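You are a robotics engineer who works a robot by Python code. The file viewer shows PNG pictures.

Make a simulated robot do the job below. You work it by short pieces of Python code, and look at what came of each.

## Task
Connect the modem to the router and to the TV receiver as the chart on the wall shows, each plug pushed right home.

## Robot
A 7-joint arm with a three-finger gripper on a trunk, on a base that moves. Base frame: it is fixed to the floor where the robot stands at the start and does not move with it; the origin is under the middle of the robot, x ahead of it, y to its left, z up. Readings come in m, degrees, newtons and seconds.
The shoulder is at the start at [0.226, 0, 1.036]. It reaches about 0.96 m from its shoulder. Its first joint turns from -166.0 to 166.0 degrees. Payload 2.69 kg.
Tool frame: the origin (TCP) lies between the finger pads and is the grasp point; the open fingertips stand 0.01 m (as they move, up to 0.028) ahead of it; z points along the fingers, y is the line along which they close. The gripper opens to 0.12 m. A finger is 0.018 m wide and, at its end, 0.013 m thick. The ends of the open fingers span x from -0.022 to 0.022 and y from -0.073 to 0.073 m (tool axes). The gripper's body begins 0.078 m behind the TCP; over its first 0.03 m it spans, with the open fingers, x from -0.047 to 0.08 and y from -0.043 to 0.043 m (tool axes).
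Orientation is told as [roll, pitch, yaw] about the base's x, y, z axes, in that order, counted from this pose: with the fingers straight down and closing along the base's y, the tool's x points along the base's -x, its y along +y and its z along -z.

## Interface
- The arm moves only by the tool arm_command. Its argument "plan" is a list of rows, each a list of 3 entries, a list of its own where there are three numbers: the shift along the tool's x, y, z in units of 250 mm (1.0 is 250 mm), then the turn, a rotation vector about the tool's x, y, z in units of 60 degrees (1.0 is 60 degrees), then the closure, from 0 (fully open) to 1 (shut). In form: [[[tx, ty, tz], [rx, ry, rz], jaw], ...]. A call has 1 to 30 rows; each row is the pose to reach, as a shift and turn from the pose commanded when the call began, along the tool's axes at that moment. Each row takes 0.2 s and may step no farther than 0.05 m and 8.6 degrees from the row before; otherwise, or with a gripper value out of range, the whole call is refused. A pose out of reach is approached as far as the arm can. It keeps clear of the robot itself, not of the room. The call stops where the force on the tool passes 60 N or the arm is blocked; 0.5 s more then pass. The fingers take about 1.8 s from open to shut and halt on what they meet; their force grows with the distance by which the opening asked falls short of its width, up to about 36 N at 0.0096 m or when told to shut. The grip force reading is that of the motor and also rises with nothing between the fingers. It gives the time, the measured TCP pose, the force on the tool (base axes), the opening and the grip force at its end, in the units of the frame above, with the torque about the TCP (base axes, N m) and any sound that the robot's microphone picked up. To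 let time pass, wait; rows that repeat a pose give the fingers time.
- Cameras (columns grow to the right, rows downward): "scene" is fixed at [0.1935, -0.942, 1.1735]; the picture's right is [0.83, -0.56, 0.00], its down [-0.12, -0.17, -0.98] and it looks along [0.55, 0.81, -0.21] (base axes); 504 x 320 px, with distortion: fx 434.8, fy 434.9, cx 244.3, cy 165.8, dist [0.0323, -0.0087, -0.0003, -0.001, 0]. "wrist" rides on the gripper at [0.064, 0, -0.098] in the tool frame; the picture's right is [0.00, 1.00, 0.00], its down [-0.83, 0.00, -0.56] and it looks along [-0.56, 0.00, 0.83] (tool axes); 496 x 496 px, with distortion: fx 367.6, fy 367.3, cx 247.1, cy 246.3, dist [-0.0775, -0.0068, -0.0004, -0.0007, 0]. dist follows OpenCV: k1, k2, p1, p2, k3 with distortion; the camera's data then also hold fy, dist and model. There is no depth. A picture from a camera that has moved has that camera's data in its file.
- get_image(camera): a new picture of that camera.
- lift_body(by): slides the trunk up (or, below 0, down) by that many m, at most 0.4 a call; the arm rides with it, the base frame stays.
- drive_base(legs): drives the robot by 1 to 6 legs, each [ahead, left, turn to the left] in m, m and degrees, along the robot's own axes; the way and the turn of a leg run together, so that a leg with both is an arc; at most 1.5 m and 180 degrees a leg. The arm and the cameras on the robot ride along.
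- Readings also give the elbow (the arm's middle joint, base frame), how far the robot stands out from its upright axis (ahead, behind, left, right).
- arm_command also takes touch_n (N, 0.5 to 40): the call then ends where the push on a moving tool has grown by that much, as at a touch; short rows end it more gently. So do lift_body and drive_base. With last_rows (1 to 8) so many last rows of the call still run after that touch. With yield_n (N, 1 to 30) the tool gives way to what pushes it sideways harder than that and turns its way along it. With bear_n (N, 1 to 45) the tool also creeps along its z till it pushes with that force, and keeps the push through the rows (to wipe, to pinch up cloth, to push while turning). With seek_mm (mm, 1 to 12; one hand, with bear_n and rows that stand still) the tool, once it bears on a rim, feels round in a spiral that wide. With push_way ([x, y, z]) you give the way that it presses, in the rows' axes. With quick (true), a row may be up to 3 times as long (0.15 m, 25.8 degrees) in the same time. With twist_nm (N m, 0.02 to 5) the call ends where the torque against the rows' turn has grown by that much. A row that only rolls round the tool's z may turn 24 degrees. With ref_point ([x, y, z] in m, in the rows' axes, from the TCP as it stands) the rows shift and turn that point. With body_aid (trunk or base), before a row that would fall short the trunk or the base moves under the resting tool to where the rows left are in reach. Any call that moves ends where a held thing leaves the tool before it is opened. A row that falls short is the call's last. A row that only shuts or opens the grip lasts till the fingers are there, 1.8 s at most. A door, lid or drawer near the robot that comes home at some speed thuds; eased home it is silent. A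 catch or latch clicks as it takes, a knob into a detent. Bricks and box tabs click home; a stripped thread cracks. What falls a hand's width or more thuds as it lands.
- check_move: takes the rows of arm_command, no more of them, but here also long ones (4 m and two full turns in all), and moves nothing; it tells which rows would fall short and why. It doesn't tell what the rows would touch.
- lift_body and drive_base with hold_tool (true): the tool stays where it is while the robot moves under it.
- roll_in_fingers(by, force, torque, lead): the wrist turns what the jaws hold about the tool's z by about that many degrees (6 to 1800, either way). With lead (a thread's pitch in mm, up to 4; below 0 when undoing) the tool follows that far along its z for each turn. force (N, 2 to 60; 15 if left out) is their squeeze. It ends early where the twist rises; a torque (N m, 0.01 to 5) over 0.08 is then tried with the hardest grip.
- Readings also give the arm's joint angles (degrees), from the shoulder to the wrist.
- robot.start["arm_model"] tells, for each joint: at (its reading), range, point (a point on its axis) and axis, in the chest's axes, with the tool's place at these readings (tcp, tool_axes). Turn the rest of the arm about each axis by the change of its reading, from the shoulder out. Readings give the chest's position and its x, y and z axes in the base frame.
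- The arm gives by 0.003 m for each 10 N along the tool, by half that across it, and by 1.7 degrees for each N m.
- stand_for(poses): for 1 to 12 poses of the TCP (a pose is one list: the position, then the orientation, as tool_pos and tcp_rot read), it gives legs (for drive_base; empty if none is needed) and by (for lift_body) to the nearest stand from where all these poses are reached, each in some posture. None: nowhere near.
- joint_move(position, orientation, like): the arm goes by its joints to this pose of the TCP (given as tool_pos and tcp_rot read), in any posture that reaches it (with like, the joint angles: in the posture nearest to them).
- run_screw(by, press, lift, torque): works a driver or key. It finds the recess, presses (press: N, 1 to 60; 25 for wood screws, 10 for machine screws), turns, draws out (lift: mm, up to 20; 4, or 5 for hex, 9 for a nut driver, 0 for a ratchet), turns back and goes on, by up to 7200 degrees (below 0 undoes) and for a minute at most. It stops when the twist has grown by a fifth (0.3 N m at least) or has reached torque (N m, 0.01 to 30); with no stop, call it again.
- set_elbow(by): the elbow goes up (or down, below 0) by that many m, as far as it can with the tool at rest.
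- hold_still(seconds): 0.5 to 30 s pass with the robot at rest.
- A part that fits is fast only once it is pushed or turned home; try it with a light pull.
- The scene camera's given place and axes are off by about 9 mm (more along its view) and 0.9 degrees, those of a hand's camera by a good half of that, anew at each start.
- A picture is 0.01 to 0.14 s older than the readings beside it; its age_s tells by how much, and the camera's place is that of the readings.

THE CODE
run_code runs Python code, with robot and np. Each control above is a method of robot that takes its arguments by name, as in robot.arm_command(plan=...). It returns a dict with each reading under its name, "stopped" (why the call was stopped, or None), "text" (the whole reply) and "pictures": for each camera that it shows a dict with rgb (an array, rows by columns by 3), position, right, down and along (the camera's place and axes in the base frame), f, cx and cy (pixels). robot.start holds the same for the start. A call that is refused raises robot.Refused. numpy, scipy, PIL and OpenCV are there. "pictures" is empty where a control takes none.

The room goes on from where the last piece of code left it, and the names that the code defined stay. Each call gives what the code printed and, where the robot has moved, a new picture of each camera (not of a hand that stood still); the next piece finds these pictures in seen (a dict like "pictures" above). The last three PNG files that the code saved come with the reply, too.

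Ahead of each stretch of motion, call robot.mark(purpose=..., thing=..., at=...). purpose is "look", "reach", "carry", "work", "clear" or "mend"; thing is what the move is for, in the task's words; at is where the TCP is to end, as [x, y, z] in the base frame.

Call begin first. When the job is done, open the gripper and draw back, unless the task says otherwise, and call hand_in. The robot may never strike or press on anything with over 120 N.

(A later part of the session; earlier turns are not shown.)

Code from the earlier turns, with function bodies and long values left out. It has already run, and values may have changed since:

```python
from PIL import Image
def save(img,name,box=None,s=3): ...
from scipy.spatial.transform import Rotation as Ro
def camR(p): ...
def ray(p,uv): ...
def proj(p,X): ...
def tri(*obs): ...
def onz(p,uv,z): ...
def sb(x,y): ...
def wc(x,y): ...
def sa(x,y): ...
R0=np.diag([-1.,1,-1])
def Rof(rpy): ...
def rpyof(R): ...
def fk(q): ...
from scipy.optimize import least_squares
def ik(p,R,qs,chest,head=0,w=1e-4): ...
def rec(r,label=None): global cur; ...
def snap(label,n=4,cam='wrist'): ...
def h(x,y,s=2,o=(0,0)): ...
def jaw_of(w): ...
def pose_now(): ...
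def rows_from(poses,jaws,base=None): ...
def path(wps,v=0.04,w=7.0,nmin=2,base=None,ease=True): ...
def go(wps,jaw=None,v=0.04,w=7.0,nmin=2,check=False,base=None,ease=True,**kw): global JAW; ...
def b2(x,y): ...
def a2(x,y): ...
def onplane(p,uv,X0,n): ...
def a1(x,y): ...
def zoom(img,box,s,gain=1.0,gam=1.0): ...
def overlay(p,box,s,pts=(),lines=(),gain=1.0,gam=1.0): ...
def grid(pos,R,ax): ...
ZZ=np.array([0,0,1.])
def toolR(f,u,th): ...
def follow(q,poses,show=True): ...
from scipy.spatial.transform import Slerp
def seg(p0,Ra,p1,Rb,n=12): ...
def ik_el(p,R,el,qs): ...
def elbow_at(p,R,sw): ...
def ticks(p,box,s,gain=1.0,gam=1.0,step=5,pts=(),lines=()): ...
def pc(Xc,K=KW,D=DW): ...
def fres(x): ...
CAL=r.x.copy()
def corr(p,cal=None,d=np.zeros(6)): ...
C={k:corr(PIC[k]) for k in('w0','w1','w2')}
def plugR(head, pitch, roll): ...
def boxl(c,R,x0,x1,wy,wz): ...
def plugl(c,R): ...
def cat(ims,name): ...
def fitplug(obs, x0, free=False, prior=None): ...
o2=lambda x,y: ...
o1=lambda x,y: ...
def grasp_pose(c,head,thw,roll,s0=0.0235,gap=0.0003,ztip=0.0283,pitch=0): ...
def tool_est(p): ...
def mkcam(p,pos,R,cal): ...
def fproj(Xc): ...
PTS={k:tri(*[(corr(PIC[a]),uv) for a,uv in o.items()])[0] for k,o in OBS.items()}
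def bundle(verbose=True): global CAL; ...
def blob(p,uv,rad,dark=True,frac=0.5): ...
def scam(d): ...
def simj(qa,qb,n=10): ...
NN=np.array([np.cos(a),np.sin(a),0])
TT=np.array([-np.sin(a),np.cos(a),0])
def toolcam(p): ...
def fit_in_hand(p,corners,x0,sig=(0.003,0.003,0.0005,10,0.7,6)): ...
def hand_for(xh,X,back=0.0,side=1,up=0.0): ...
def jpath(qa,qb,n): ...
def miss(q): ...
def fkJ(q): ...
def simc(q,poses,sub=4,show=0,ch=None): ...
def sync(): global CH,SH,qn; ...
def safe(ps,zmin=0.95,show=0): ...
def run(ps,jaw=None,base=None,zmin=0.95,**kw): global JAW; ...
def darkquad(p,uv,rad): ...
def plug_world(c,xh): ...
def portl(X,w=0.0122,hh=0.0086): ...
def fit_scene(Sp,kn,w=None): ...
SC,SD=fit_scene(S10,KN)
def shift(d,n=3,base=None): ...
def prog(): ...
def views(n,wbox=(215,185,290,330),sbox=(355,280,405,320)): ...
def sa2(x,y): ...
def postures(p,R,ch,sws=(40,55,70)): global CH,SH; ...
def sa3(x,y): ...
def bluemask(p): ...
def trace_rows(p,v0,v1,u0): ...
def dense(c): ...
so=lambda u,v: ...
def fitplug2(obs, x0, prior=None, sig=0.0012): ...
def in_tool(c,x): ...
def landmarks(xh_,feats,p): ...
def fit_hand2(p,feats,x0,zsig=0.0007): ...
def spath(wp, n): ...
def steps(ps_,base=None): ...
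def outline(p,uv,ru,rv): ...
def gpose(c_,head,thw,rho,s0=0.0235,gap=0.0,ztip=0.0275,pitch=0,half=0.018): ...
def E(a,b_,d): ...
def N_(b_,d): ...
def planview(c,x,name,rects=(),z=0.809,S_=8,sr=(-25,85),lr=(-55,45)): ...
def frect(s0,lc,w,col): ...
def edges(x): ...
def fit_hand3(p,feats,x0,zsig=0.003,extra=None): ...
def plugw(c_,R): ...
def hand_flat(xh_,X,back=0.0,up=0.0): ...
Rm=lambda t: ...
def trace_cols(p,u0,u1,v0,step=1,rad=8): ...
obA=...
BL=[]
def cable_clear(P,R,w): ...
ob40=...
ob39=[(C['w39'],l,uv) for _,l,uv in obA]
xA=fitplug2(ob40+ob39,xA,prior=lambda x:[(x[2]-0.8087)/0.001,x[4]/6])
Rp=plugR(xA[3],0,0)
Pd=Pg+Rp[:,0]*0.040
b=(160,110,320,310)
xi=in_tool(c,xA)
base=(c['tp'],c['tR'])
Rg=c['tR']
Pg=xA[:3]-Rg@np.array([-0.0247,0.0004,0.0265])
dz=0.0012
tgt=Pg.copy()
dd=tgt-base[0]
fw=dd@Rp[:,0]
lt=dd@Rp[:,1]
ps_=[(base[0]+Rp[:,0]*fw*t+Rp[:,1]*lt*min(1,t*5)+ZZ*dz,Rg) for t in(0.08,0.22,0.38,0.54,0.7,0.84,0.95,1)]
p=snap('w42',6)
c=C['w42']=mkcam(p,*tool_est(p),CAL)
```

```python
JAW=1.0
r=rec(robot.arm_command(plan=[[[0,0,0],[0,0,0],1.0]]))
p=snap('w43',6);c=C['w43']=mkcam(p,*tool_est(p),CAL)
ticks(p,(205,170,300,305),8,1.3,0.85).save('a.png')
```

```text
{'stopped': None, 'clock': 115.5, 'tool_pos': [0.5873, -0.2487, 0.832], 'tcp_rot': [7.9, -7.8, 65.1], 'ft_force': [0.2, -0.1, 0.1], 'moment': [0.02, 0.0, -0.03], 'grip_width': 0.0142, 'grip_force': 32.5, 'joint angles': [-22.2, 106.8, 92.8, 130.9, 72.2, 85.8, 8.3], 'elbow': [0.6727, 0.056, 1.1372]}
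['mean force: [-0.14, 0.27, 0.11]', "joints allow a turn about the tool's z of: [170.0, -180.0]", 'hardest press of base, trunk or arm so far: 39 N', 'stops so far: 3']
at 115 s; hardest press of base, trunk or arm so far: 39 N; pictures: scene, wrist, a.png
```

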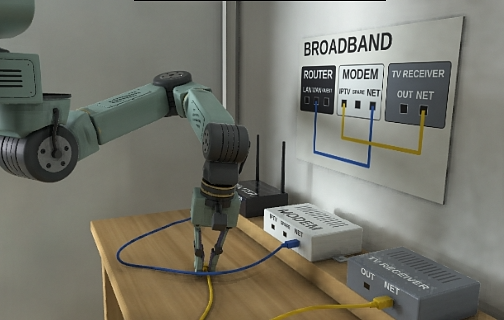

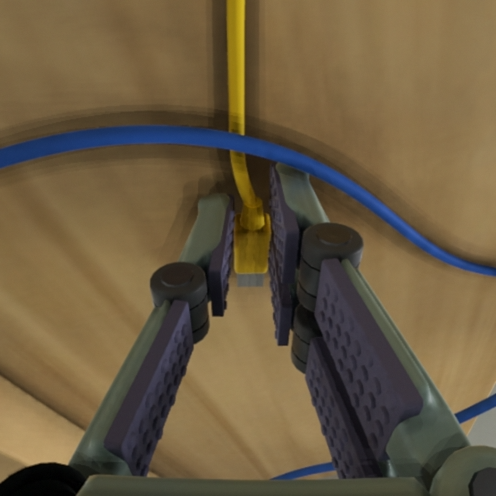

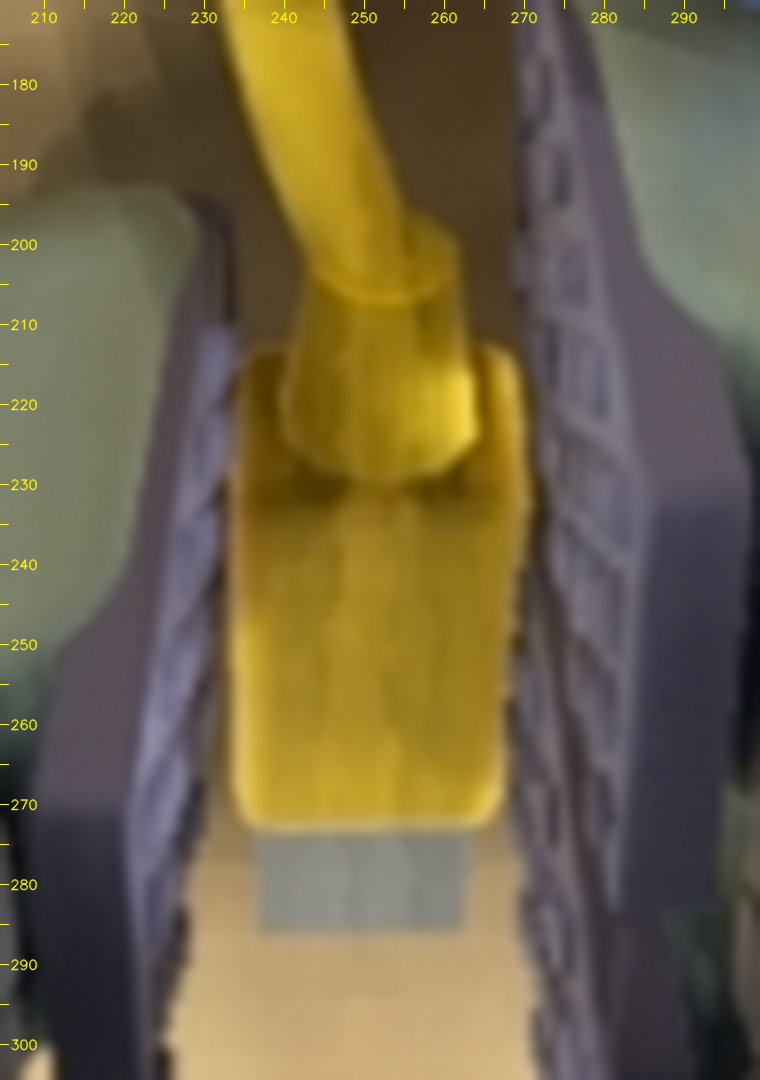

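```python
FA=dict(front=(250.5,272.8),back=(251.8,232.5),low=(251.8,212.5),sr=(252.3,201),srb=(252,229.5),tipR=(236.6,286.3),tipL=(262.8,286))
xy=fit_hand3(p,FA,[0.0242,0,-0.0263,0,-13,0],zsig=0.0012)
for xx in(-0.022,-0.004):
    X=plugR(*xy[3:]).T@(R0@np.array([xx,0,0.0268])-xy[:3]);print(xx,'s',round(-X[0]*1e3,1),'tip above axis',round(X[2]*1e3,1))
P2,R2=hand_flat(xy,PTS['iptv'],0.05);print(P2,rpyof(R2))
base=(c['tp'],c['tR']);pos,R=base
sl=Slerp([0,1],Ro.from_matrix([R,R2]));Rm=lambda t:sl(t).as_matrix()
ps_=spath([base,(pos+[0.012,0.016,0.02],Rm(0.05)),(np.array([0.632,-0.215,0.876]),Rm(0.5)),(P2,R2)],15)
steps(ps_,base)
robot.mark(purpose='carry',thing='yellow cable plug to modem IPTV',at=P2.round(4).tolist())
r=run(ps_,base=base,zmin=0.98)
p=snap('w44',6);s=snap('s44',10,'scene');c=C['w44']=mkcam(p,*tool_est(p),CAL);S44=dict(SC,rgb=s['rgb'])
cw,Rw=plug_world(c,xy);PL=sum([portl(PTS[k]) for k in('net','spare','iptv')],[])
cat([ticks(c,(205,190,300,360),5,1.0,1.0,lines=plugw(cw,Rw)+PL),ticks(S44,(225,200,290,250),12,1.2,0.9,lines=plugw(cw,Rw)+PL)],'a.png')
```

```text
[  0.0229  -0.0003  -0.0262  -1.0189 -14.8173   1.5851] [-0.2  0.1  0.3 -0.7 -0.4 -0.1  0.1  1.1 -0.  -0.2 -0.2 -0.3  0.5  0.3
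  0.1  0.5]
-0.022 s 0.7 tip above axis -0.8
-0.004 s 18.1 tip above axis -5.4
[ 0.6757 -0.2316  0.883 ] [  1.37   -14.8383  -8.3657]
max step 0.022 6.1
min elbow z 1.127, max elbow x,y 0.666 0.132, min wrist z 1.079, err 0.0000 margins [129.  16.  57.  11.  75.  24.  85.] end [-35. 104.  82. 135.  89.  88.  87.]
{'stopped': None, 'clock': 118.8, 'tool_pos': [0.6753, -0.2321, 0.8844], 'tcp_rot': [1.7, -14.8, -8.1], 'ft_force': [-0.4, 0.3, -0.1], 'moment': [0.05, -0.04, 0.04], 'grip_width': 0.0142, 'grip_force': 35.4, 'joint angles': [-35.2, 104.4, 81.8, 134.8, 88.9, 87.8, 87.0], 'elbow': [0.6434, 0.1287, 1.1309]}
["joints allow a turn about the tool's z of: [80.0, -260.0]", 'hardest press of base, trunk or arm so far: 39 N', 'stops so far: 3']
at 119 s; hardest press of base, trunk or arm so far: 39 N; pictures: scene, wrist, a.png
```

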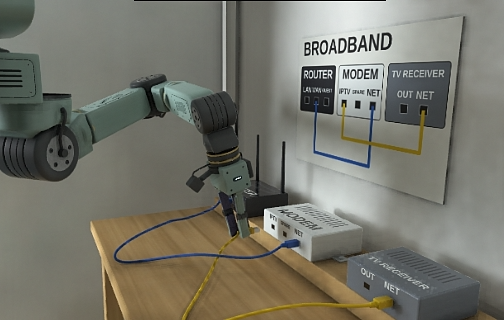

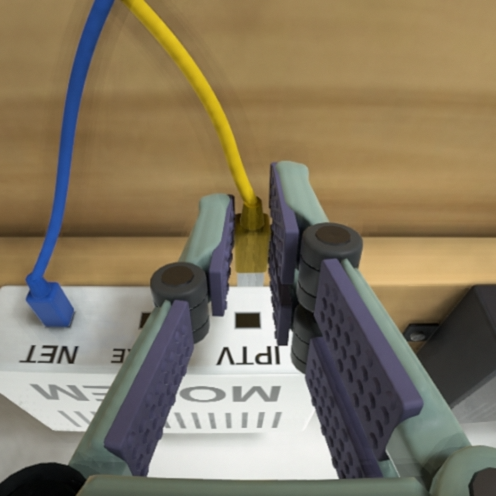

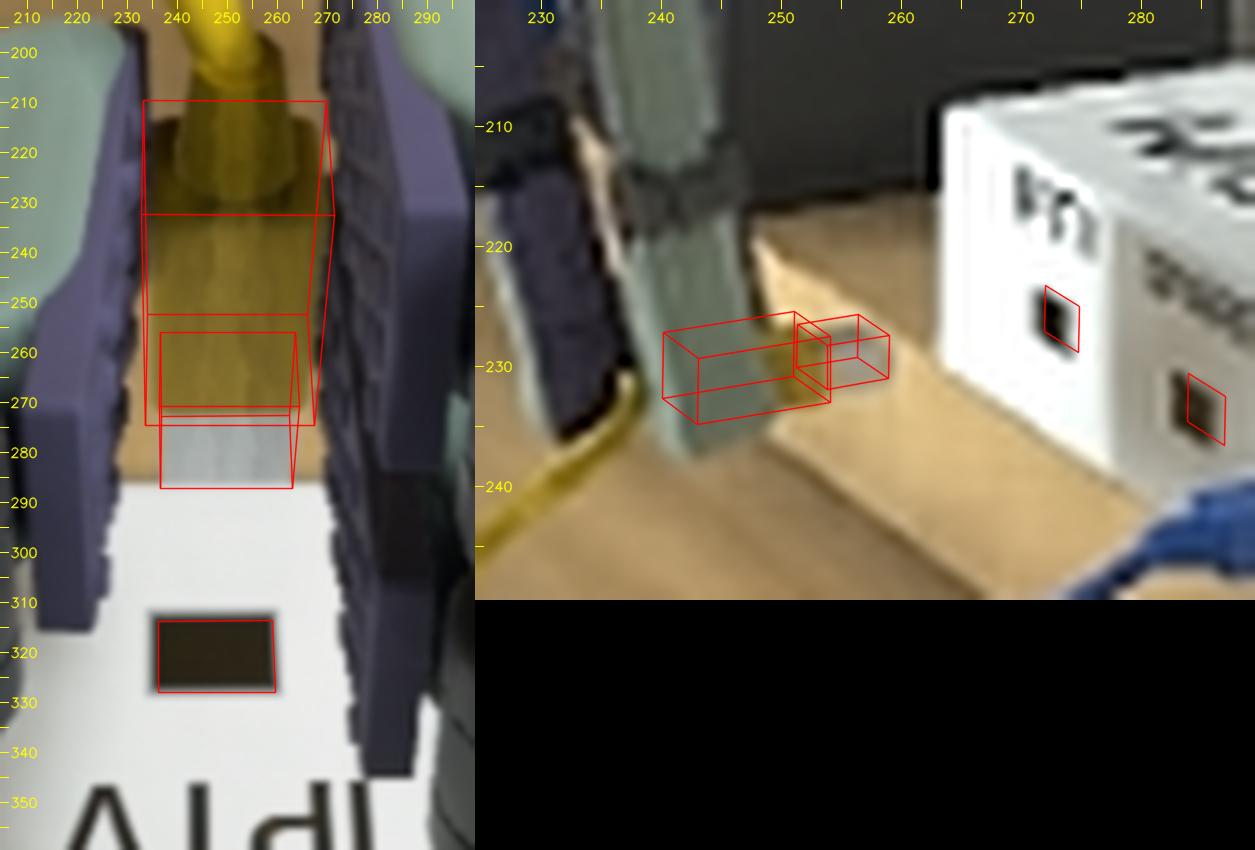

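```python
ui=darkquad(p,(248,320),18)[0]
rr=least_squares(lambda d:np.r_[(proj(c,PTS['iptv']+d)[0]-ui)/0.3,d/0.001],np.zeros(3),x_scale=1e-3);print(ui,rr.x)
d=PTS['iptv']+rr.x-cw;print('port from plug',d@NN,d@TT,d[2]);print(Rw)
base=(c['tp'],c['tR']);dd=d-NN*0.0168+ZZ*0.0003
robot.mark(purpose='work',thing='yellow cable plug into modem IPTV',at=(base[0]+d).round(4).tolist())
r=run(shift(dd,4,base),base=base)
p=snap('w45',6);s=snap('s45',8,'scene');c=C['w45']=mkcam(p,*tool_est(p),CAL);cw,Rw=plug_world(c,xy)
cat([ticks(p,(222,250,280,320),10,1.0,1),ticks(s,(250,211,285,241),20,1.0,1)],'a.png')
```

```text
(np.float64(247.17877551644054), np.float64(320.01352473210284)) [-0.0002 -0.0002 -0.0003]
port from plug 0.04976405123154254 -0.0001350981247207915 -0.0009068896038600949
[[ 0.9886  0.1507 -0.0005]
 [-0.1507  0.9886 -0.0042]
 [-0.0001  0.0043  1.    ]]
min elbow z 1.125, max elbow x,y 0.648 0.129, min wrist z 1.111, err 0.0000 margins [129.  20.  64.  13.  74.  27.  80.] end [-34. 104.  83. 129.  90.  87.  92.]
{'stopped': None, 'clock': 120.2, 'tool_pos': [0.7087, -0.2379, 0.8831], 'tcp_rot': [1.7, -14.8, -8.0], 'ft_force': [0.3, 0.2, 0.2], 'moment': [0.02, -0.01, 0.02], 'grip_width': 0.0142, 'grip_force': 35.6, 'joint angles': [-34.4, 103.9, 83.4, 129.5, 90.0, 87.2, 91.5], 'elbow': [0.646, 0.1273, 1.1258]}
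["joints allow a turn about the tool's z of: [80.0, -260.0]", 'hardest press of base, trunk or arm so far: 39 N', 'stops so far: 3']
at 121 s; hardest press of base, trunk or arm so far: 39 N; pictures: scene, wrist, a.png
```

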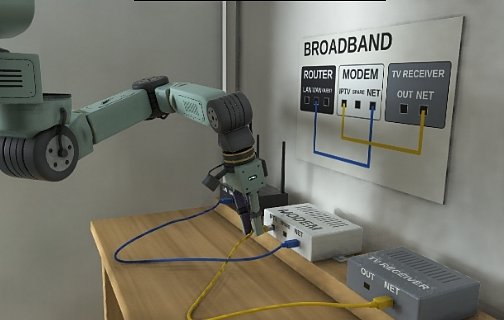

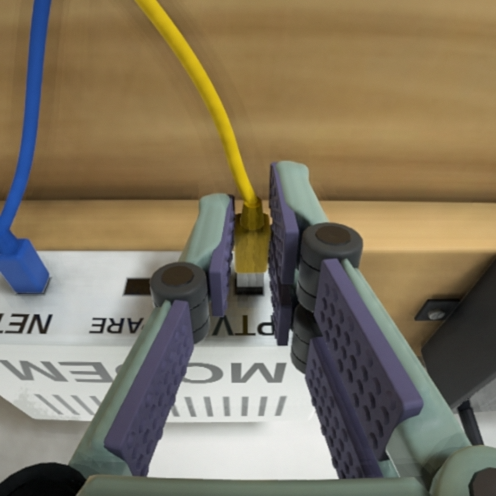

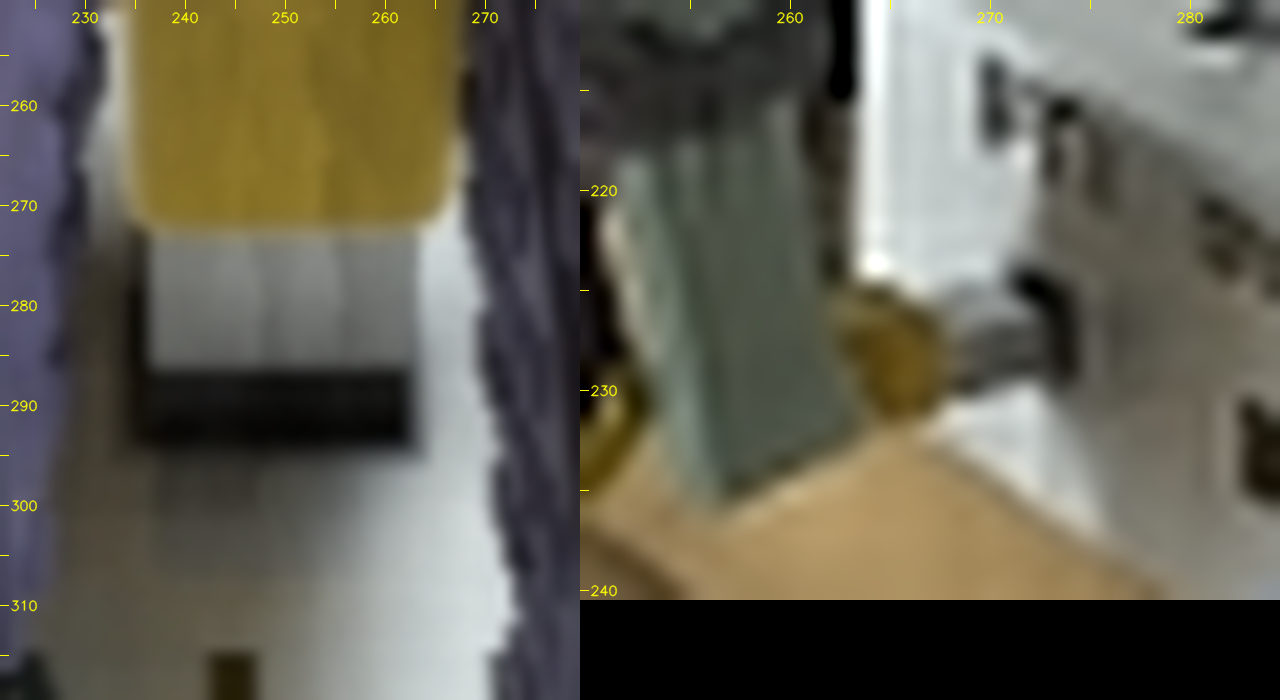

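```python
base=(c['tp'],c['tR']);p0,Rb=base
off=ZZ*0.0002-TT*0.0003
ps_=[(p0+off+NN*d_,Rb) for d_ in(0.001,0.003,0.005,0.007,0.009,0.011,0.013,0.015,0.017)]
r=run(ps_,base=base,touch_n=8)
prog();views('46',(215,200,290,330),(243,205,293,245));
```

```text
min elbow z 1.123, max elbow x,y 0.650 0.126, min wrist z 1.110, err 0.0000 margins [130.  20.  63.  18.  74.  28.  78.] end [-34. 104.  84. 126.  90.  87.  94.]
{'stopped': "stopped in row 8: the force on the tool changed by as much as was asked; the commanded pose now lies on the row's line, as far along as the tool got", 'clock': 122.8, 'tool_pos': [0.7186, -0.2386, 0.8836], 'tcp_rot': [1.6, -14.4, -7.9], 'ft_force': [1.4, -0.6, -0.1], 'moment': [-0.02, 0.0, -0.02], 'grip_width': 0.0142, 'grip_force': 36.2, 'joint angles': [-34.1, 103.9, 83.7, 127.7, 89.8, 87.1, 93.1], 'elbow': [0.6515, 0.125, 1.1251]}
["joints allow a turn about the tool's z of: [70.0, -260.0]", 'hardest press of base, trunk or arm so far: 39 N', 'stops so far: 3', "stopped in row 8: the force on the tool changed by as much as was asked; the commanded pose now lies on the row's line, as far along as the tool got"]
moved fwd,left,up [9.9 0.  1.4] F [ 1.5 -0.4 -0.1]
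at 123 s; hardest press of base, trunk or arm so far: 39 N; pictures: scene, wrist, a.png
```

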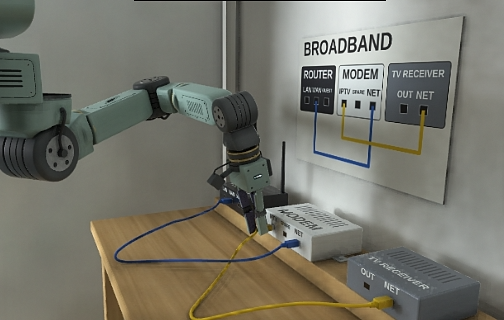

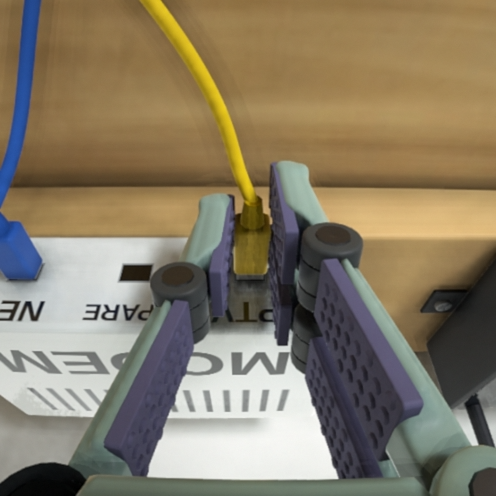

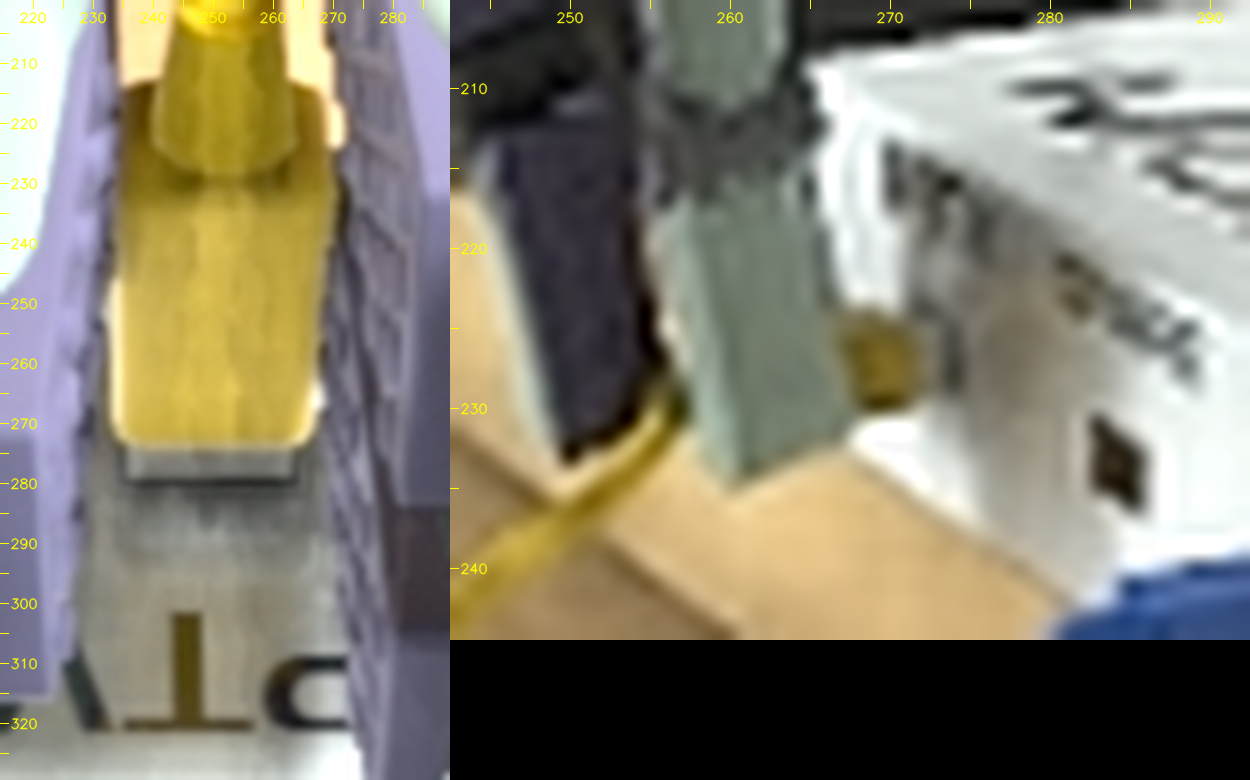

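```python
pp,Rb=pose_now()
r=rec(robot.arm_command(plan=[[[0,0,0],[0,0,0],1.0]]*7,bear_n=22,push_way=(Rb.T@NN).tolist()))
prog();views('47',(215,200,290,330),(243,205,293,245));
```

```text
{'stopped': None, 'clock': 124.3, 'tool_pos': [0.723, -0.2394, 0.8842], 'tcp_rot': [1.4, -13.5, -8.2], 'ft_force': [-22.7, 5.5, 0.9], 'moment': [0.1, 0.54, 0.12], 'grip_width': 0.0142, 'grip_force': 35.9, 'joint angles': [-33.8, 103.6, 83.9, 125.8, 88.9, 87.1, 95.0], 'elbow': [0.6503, 0.1239, 1.124]}
['mean force: [-13.9, 3.03, 1.04]', "joints allow a turn about the tool's z of: [70.0, -260.0]", 'heard: snap', 'hardest press of base, trunk or arm so far: 39 N', 'stops so far: 3']
moved fwd,left,up [14.4 -0.1  2. ] F [-14.2   0.8   1. ]
at 124 s; hardest press of base, trunk or arm so far: 39 N; pictures: scene, wrist, a.png
```

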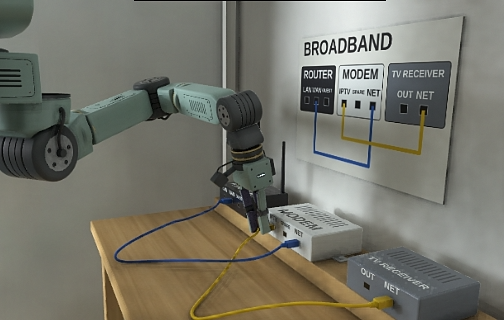

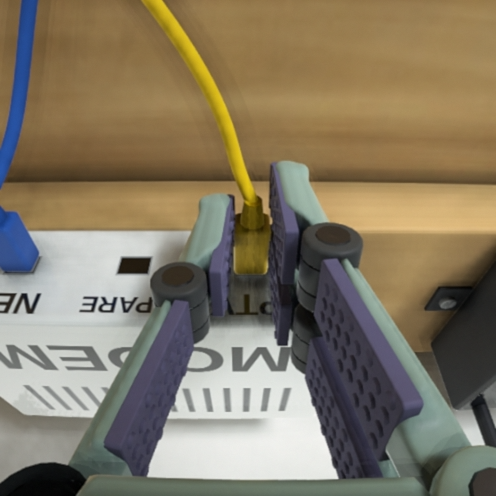

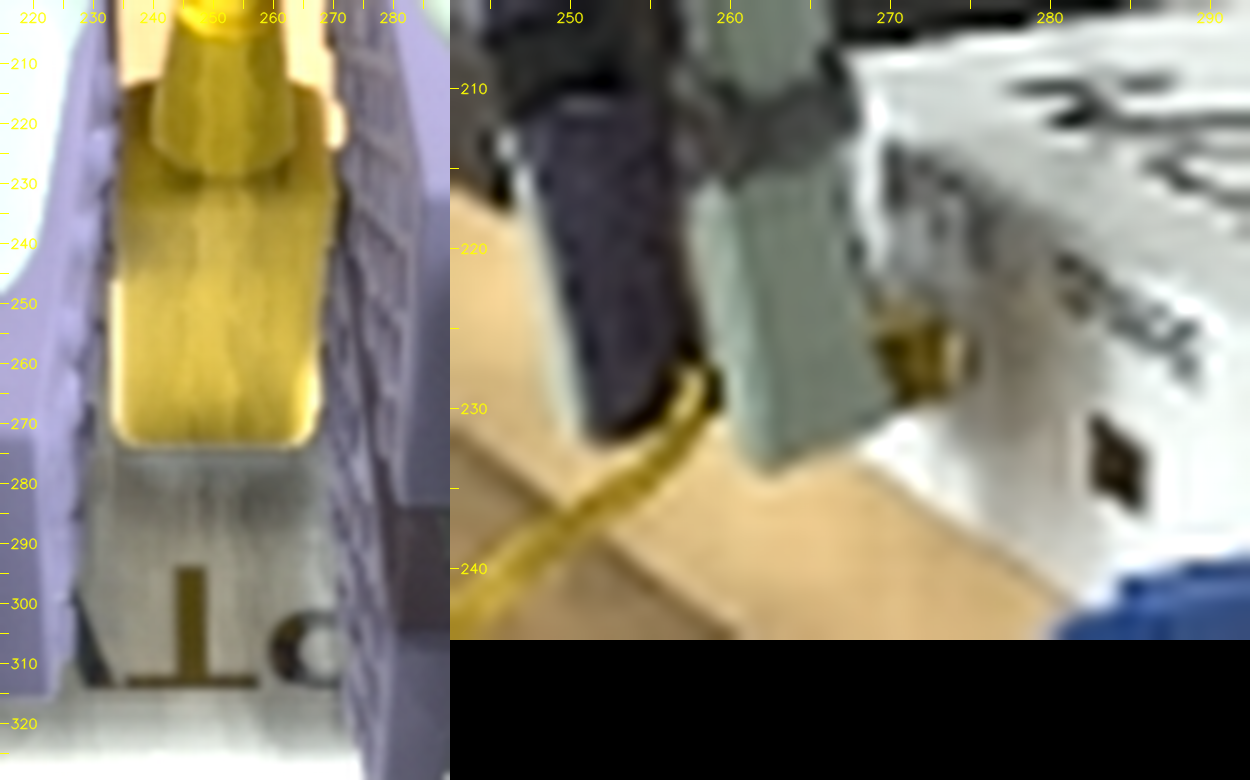

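```python
pp,Rb=pose_now()
r=rec(robot.arm_command(plan=[[[0,0,0],[0,0,0],1.0]]*6,bear_n=4,push_way=(-Rb.T@NN).tolist()))
prog();views('48',(215,200,290,330),(243,205,293,245));
```

```text
{'stopped': None, 'clock': 125.8, 'tool_pos': [0.7216, -0.2394, 0.8833], 'tcp_rot': [1.2, -15.1, -8.0], 'ft_force': [5.1, -0.7, 1.1], 'moment': [0.01, -0.1, 0.0], 'grip_width': 0.0142, 'grip_force': 36.0, 'joint angles': [-34.3, 103.8, 83.8, 127.6, 90.5, 86.6, 93.3], 'elbow': [0.6503, 0.1278, 1.1252]}
['mean force: [1.49, -1.11, 0.33]', "joints allow a turn about the tool's z of: [70.0, -260.0]", 'hardest press of base, trunk or arm so far: 39 N', 'stops so far: 3']
moved fwd,left,up [13.  -0.3  1.1] F [ 1.6 -0.9  0.3]
at 126 s; hardest press of base, trunk or arm so far: 39 N; pictures: scene, wrist, a.png
```

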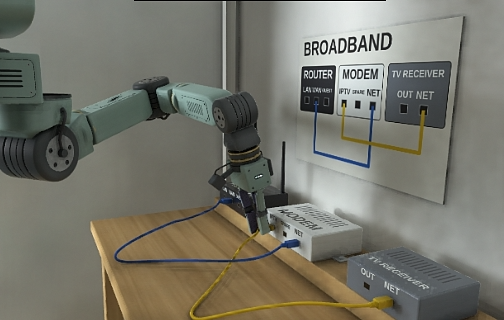

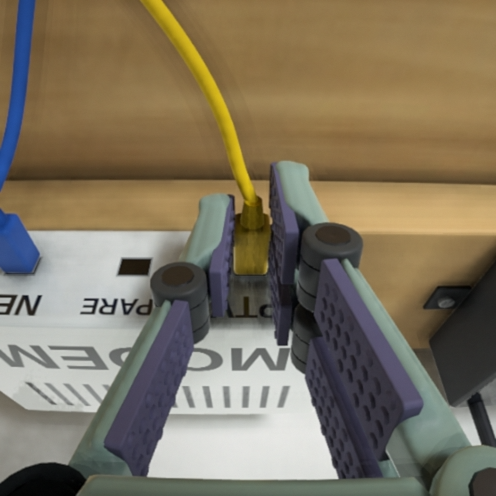

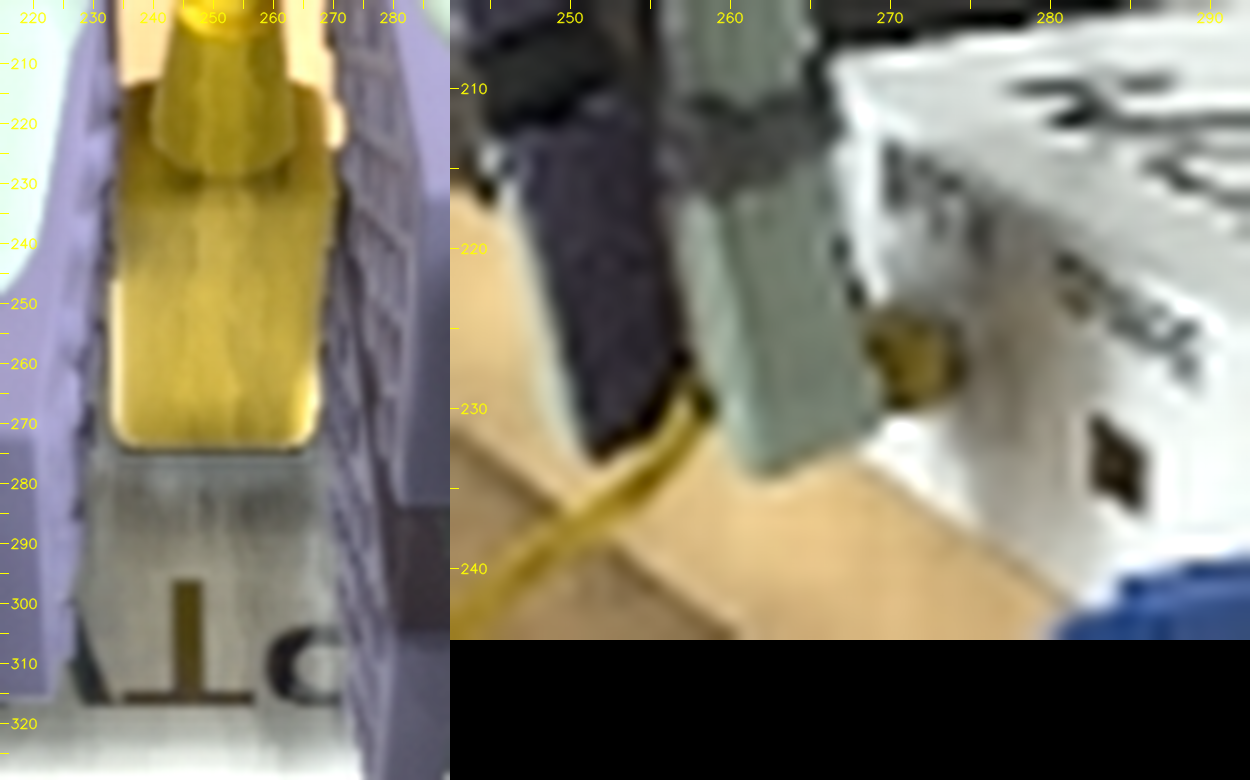

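```python
pp,Rb=pose_now();a_=pp+NN*0.0022
pe=np.array([0.63,-0.26,1.03]);Re=Rof([0,-8,-9])
ps_=[(a_,Rb),(a_,Rb)]+spath([(a_,Rb),(a_-Rb[:,2]*0.045,Rb),(pe,Re)],9);steps(ps_)
robot.mark(purpose='clear',thing='yellow cable plug in modem IPTV',at=pe.tolist())
r=run(ps_,jaw=[1.0]+[jaw_of(0.03)]*4+[0.0]*6,zmin=0.98)
p=snap('w49',6);s=snap('s49',10,'scene')
Image.fromarray(zoom(s['rgb'],(195,175,425,320),6,1.25,0.9)).save('a.png');save(p['rgb'],'b.png',(0,150,496,400),3)
```

```text
max step 0.023 1.3
min elbow z 1.124, max elbow x,y 0.649 0.126, min wrist z 1.111, err 0.0000 margins [129.  10.  63.  20.  73.  17.  78.] end [-31. 114.  62. 123.  63.  98.  90.]
{'stopped': None, 'clock': 128.9, 'tool_pos': [0.6293, -0.2599, 1.0303], 'tcp_rot': [0.4, -7.9, -9.0], 'ft_force': [-0.7, -0.3, -0.2], 'moment': [-0.02, 0.0, 0.0], 'grip_width': 0.1197, 'grip_force': 0.0, 'joint angles': [-31.0, 114.0, 62.6, 122.8, 62.8, 98.1, 89.8], 'elbow': [0.6324, 0.0949, 1.1979]}
["joints allow a turn about the tool's z of: [90.0, -260.0]", 'hardest press of base, trunk or arm so far: 39 N', 'stops so far: 3']
at 129 s; hardest press of base, trunk or arm so far: 39 N; pictures: scene, wrist, a.png, b.png
```

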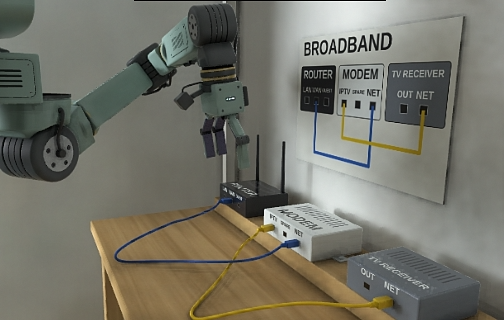

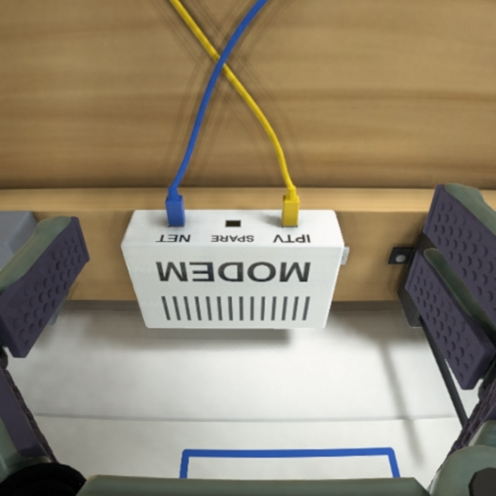

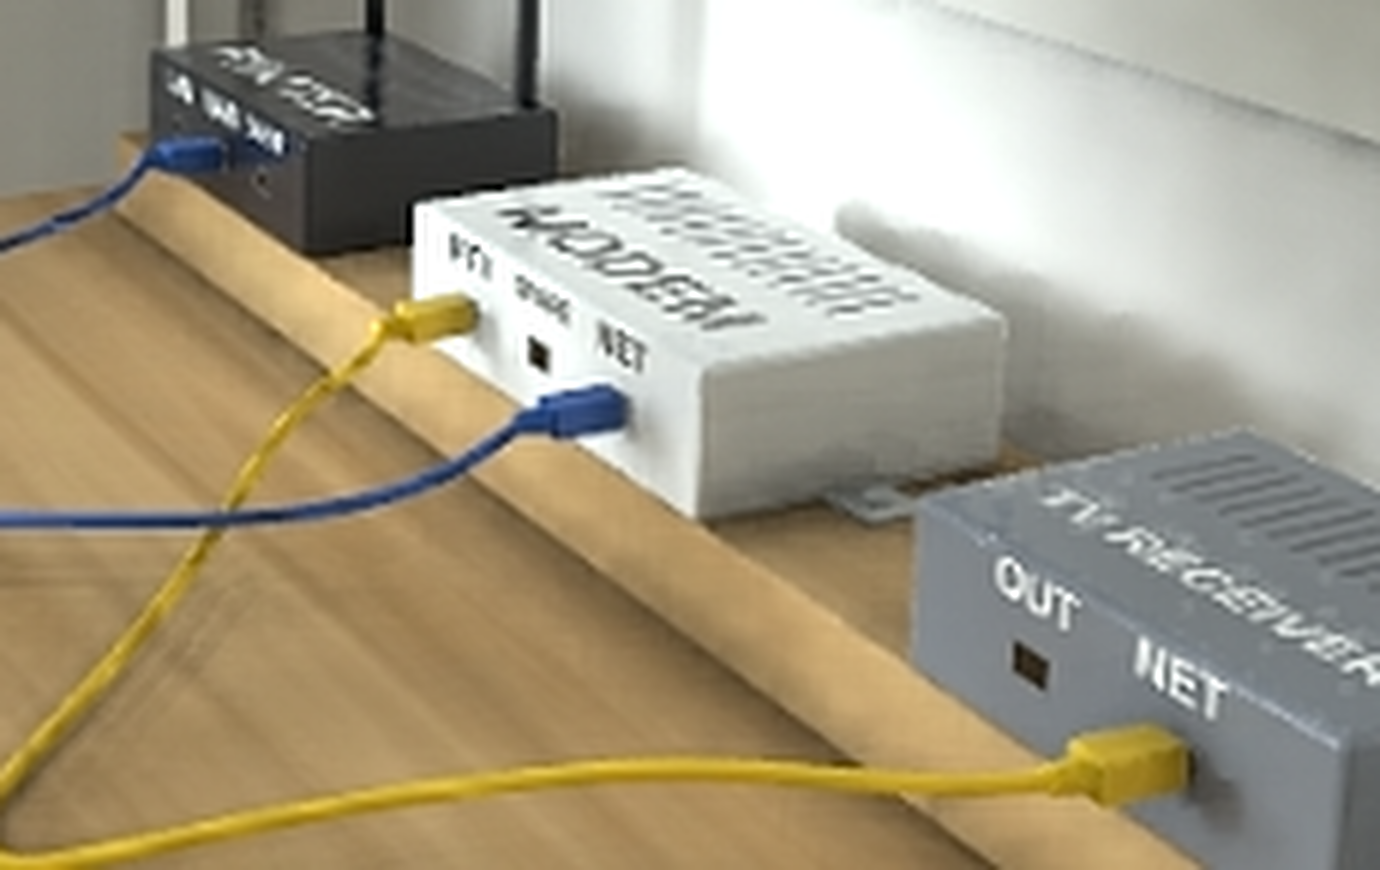

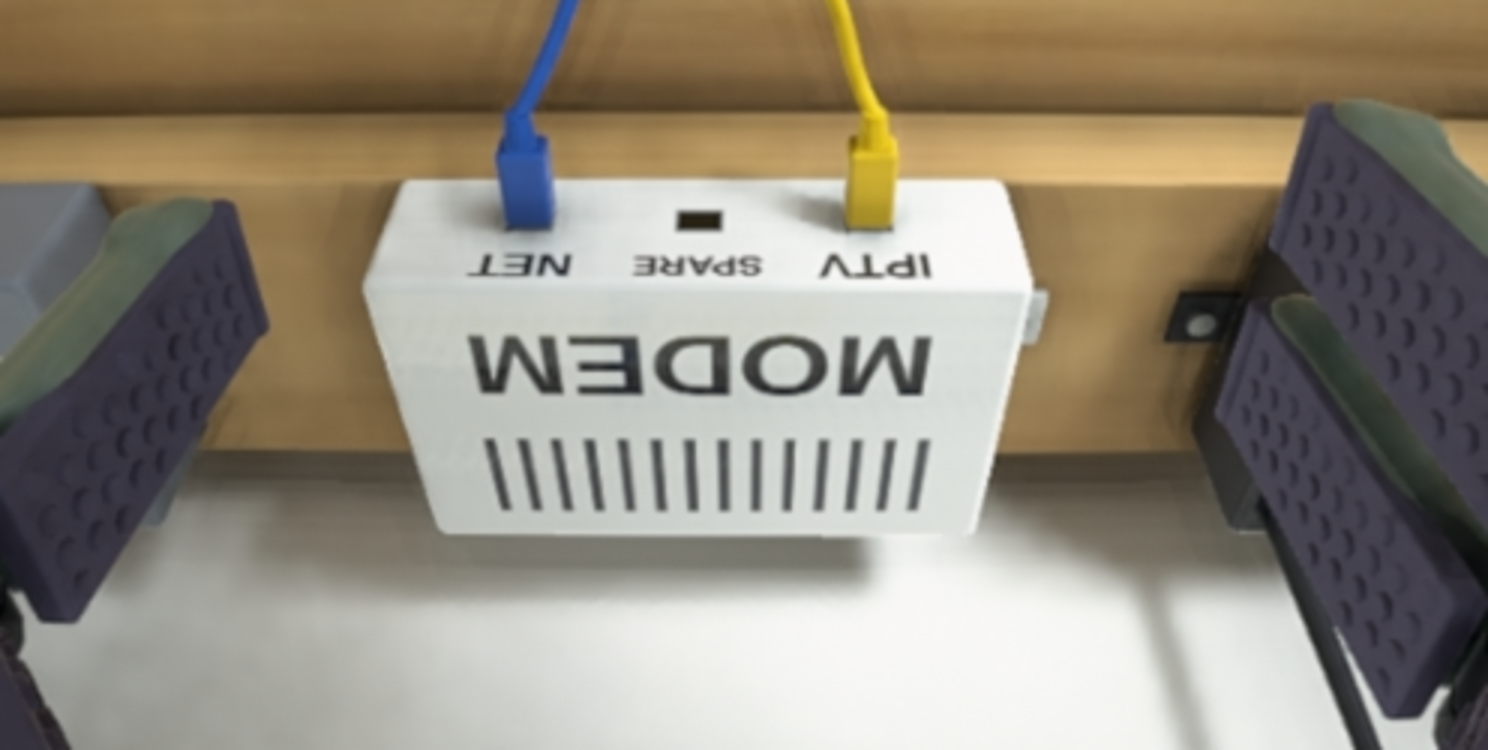

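Request:
hand_in()

```text
Handed in.
```

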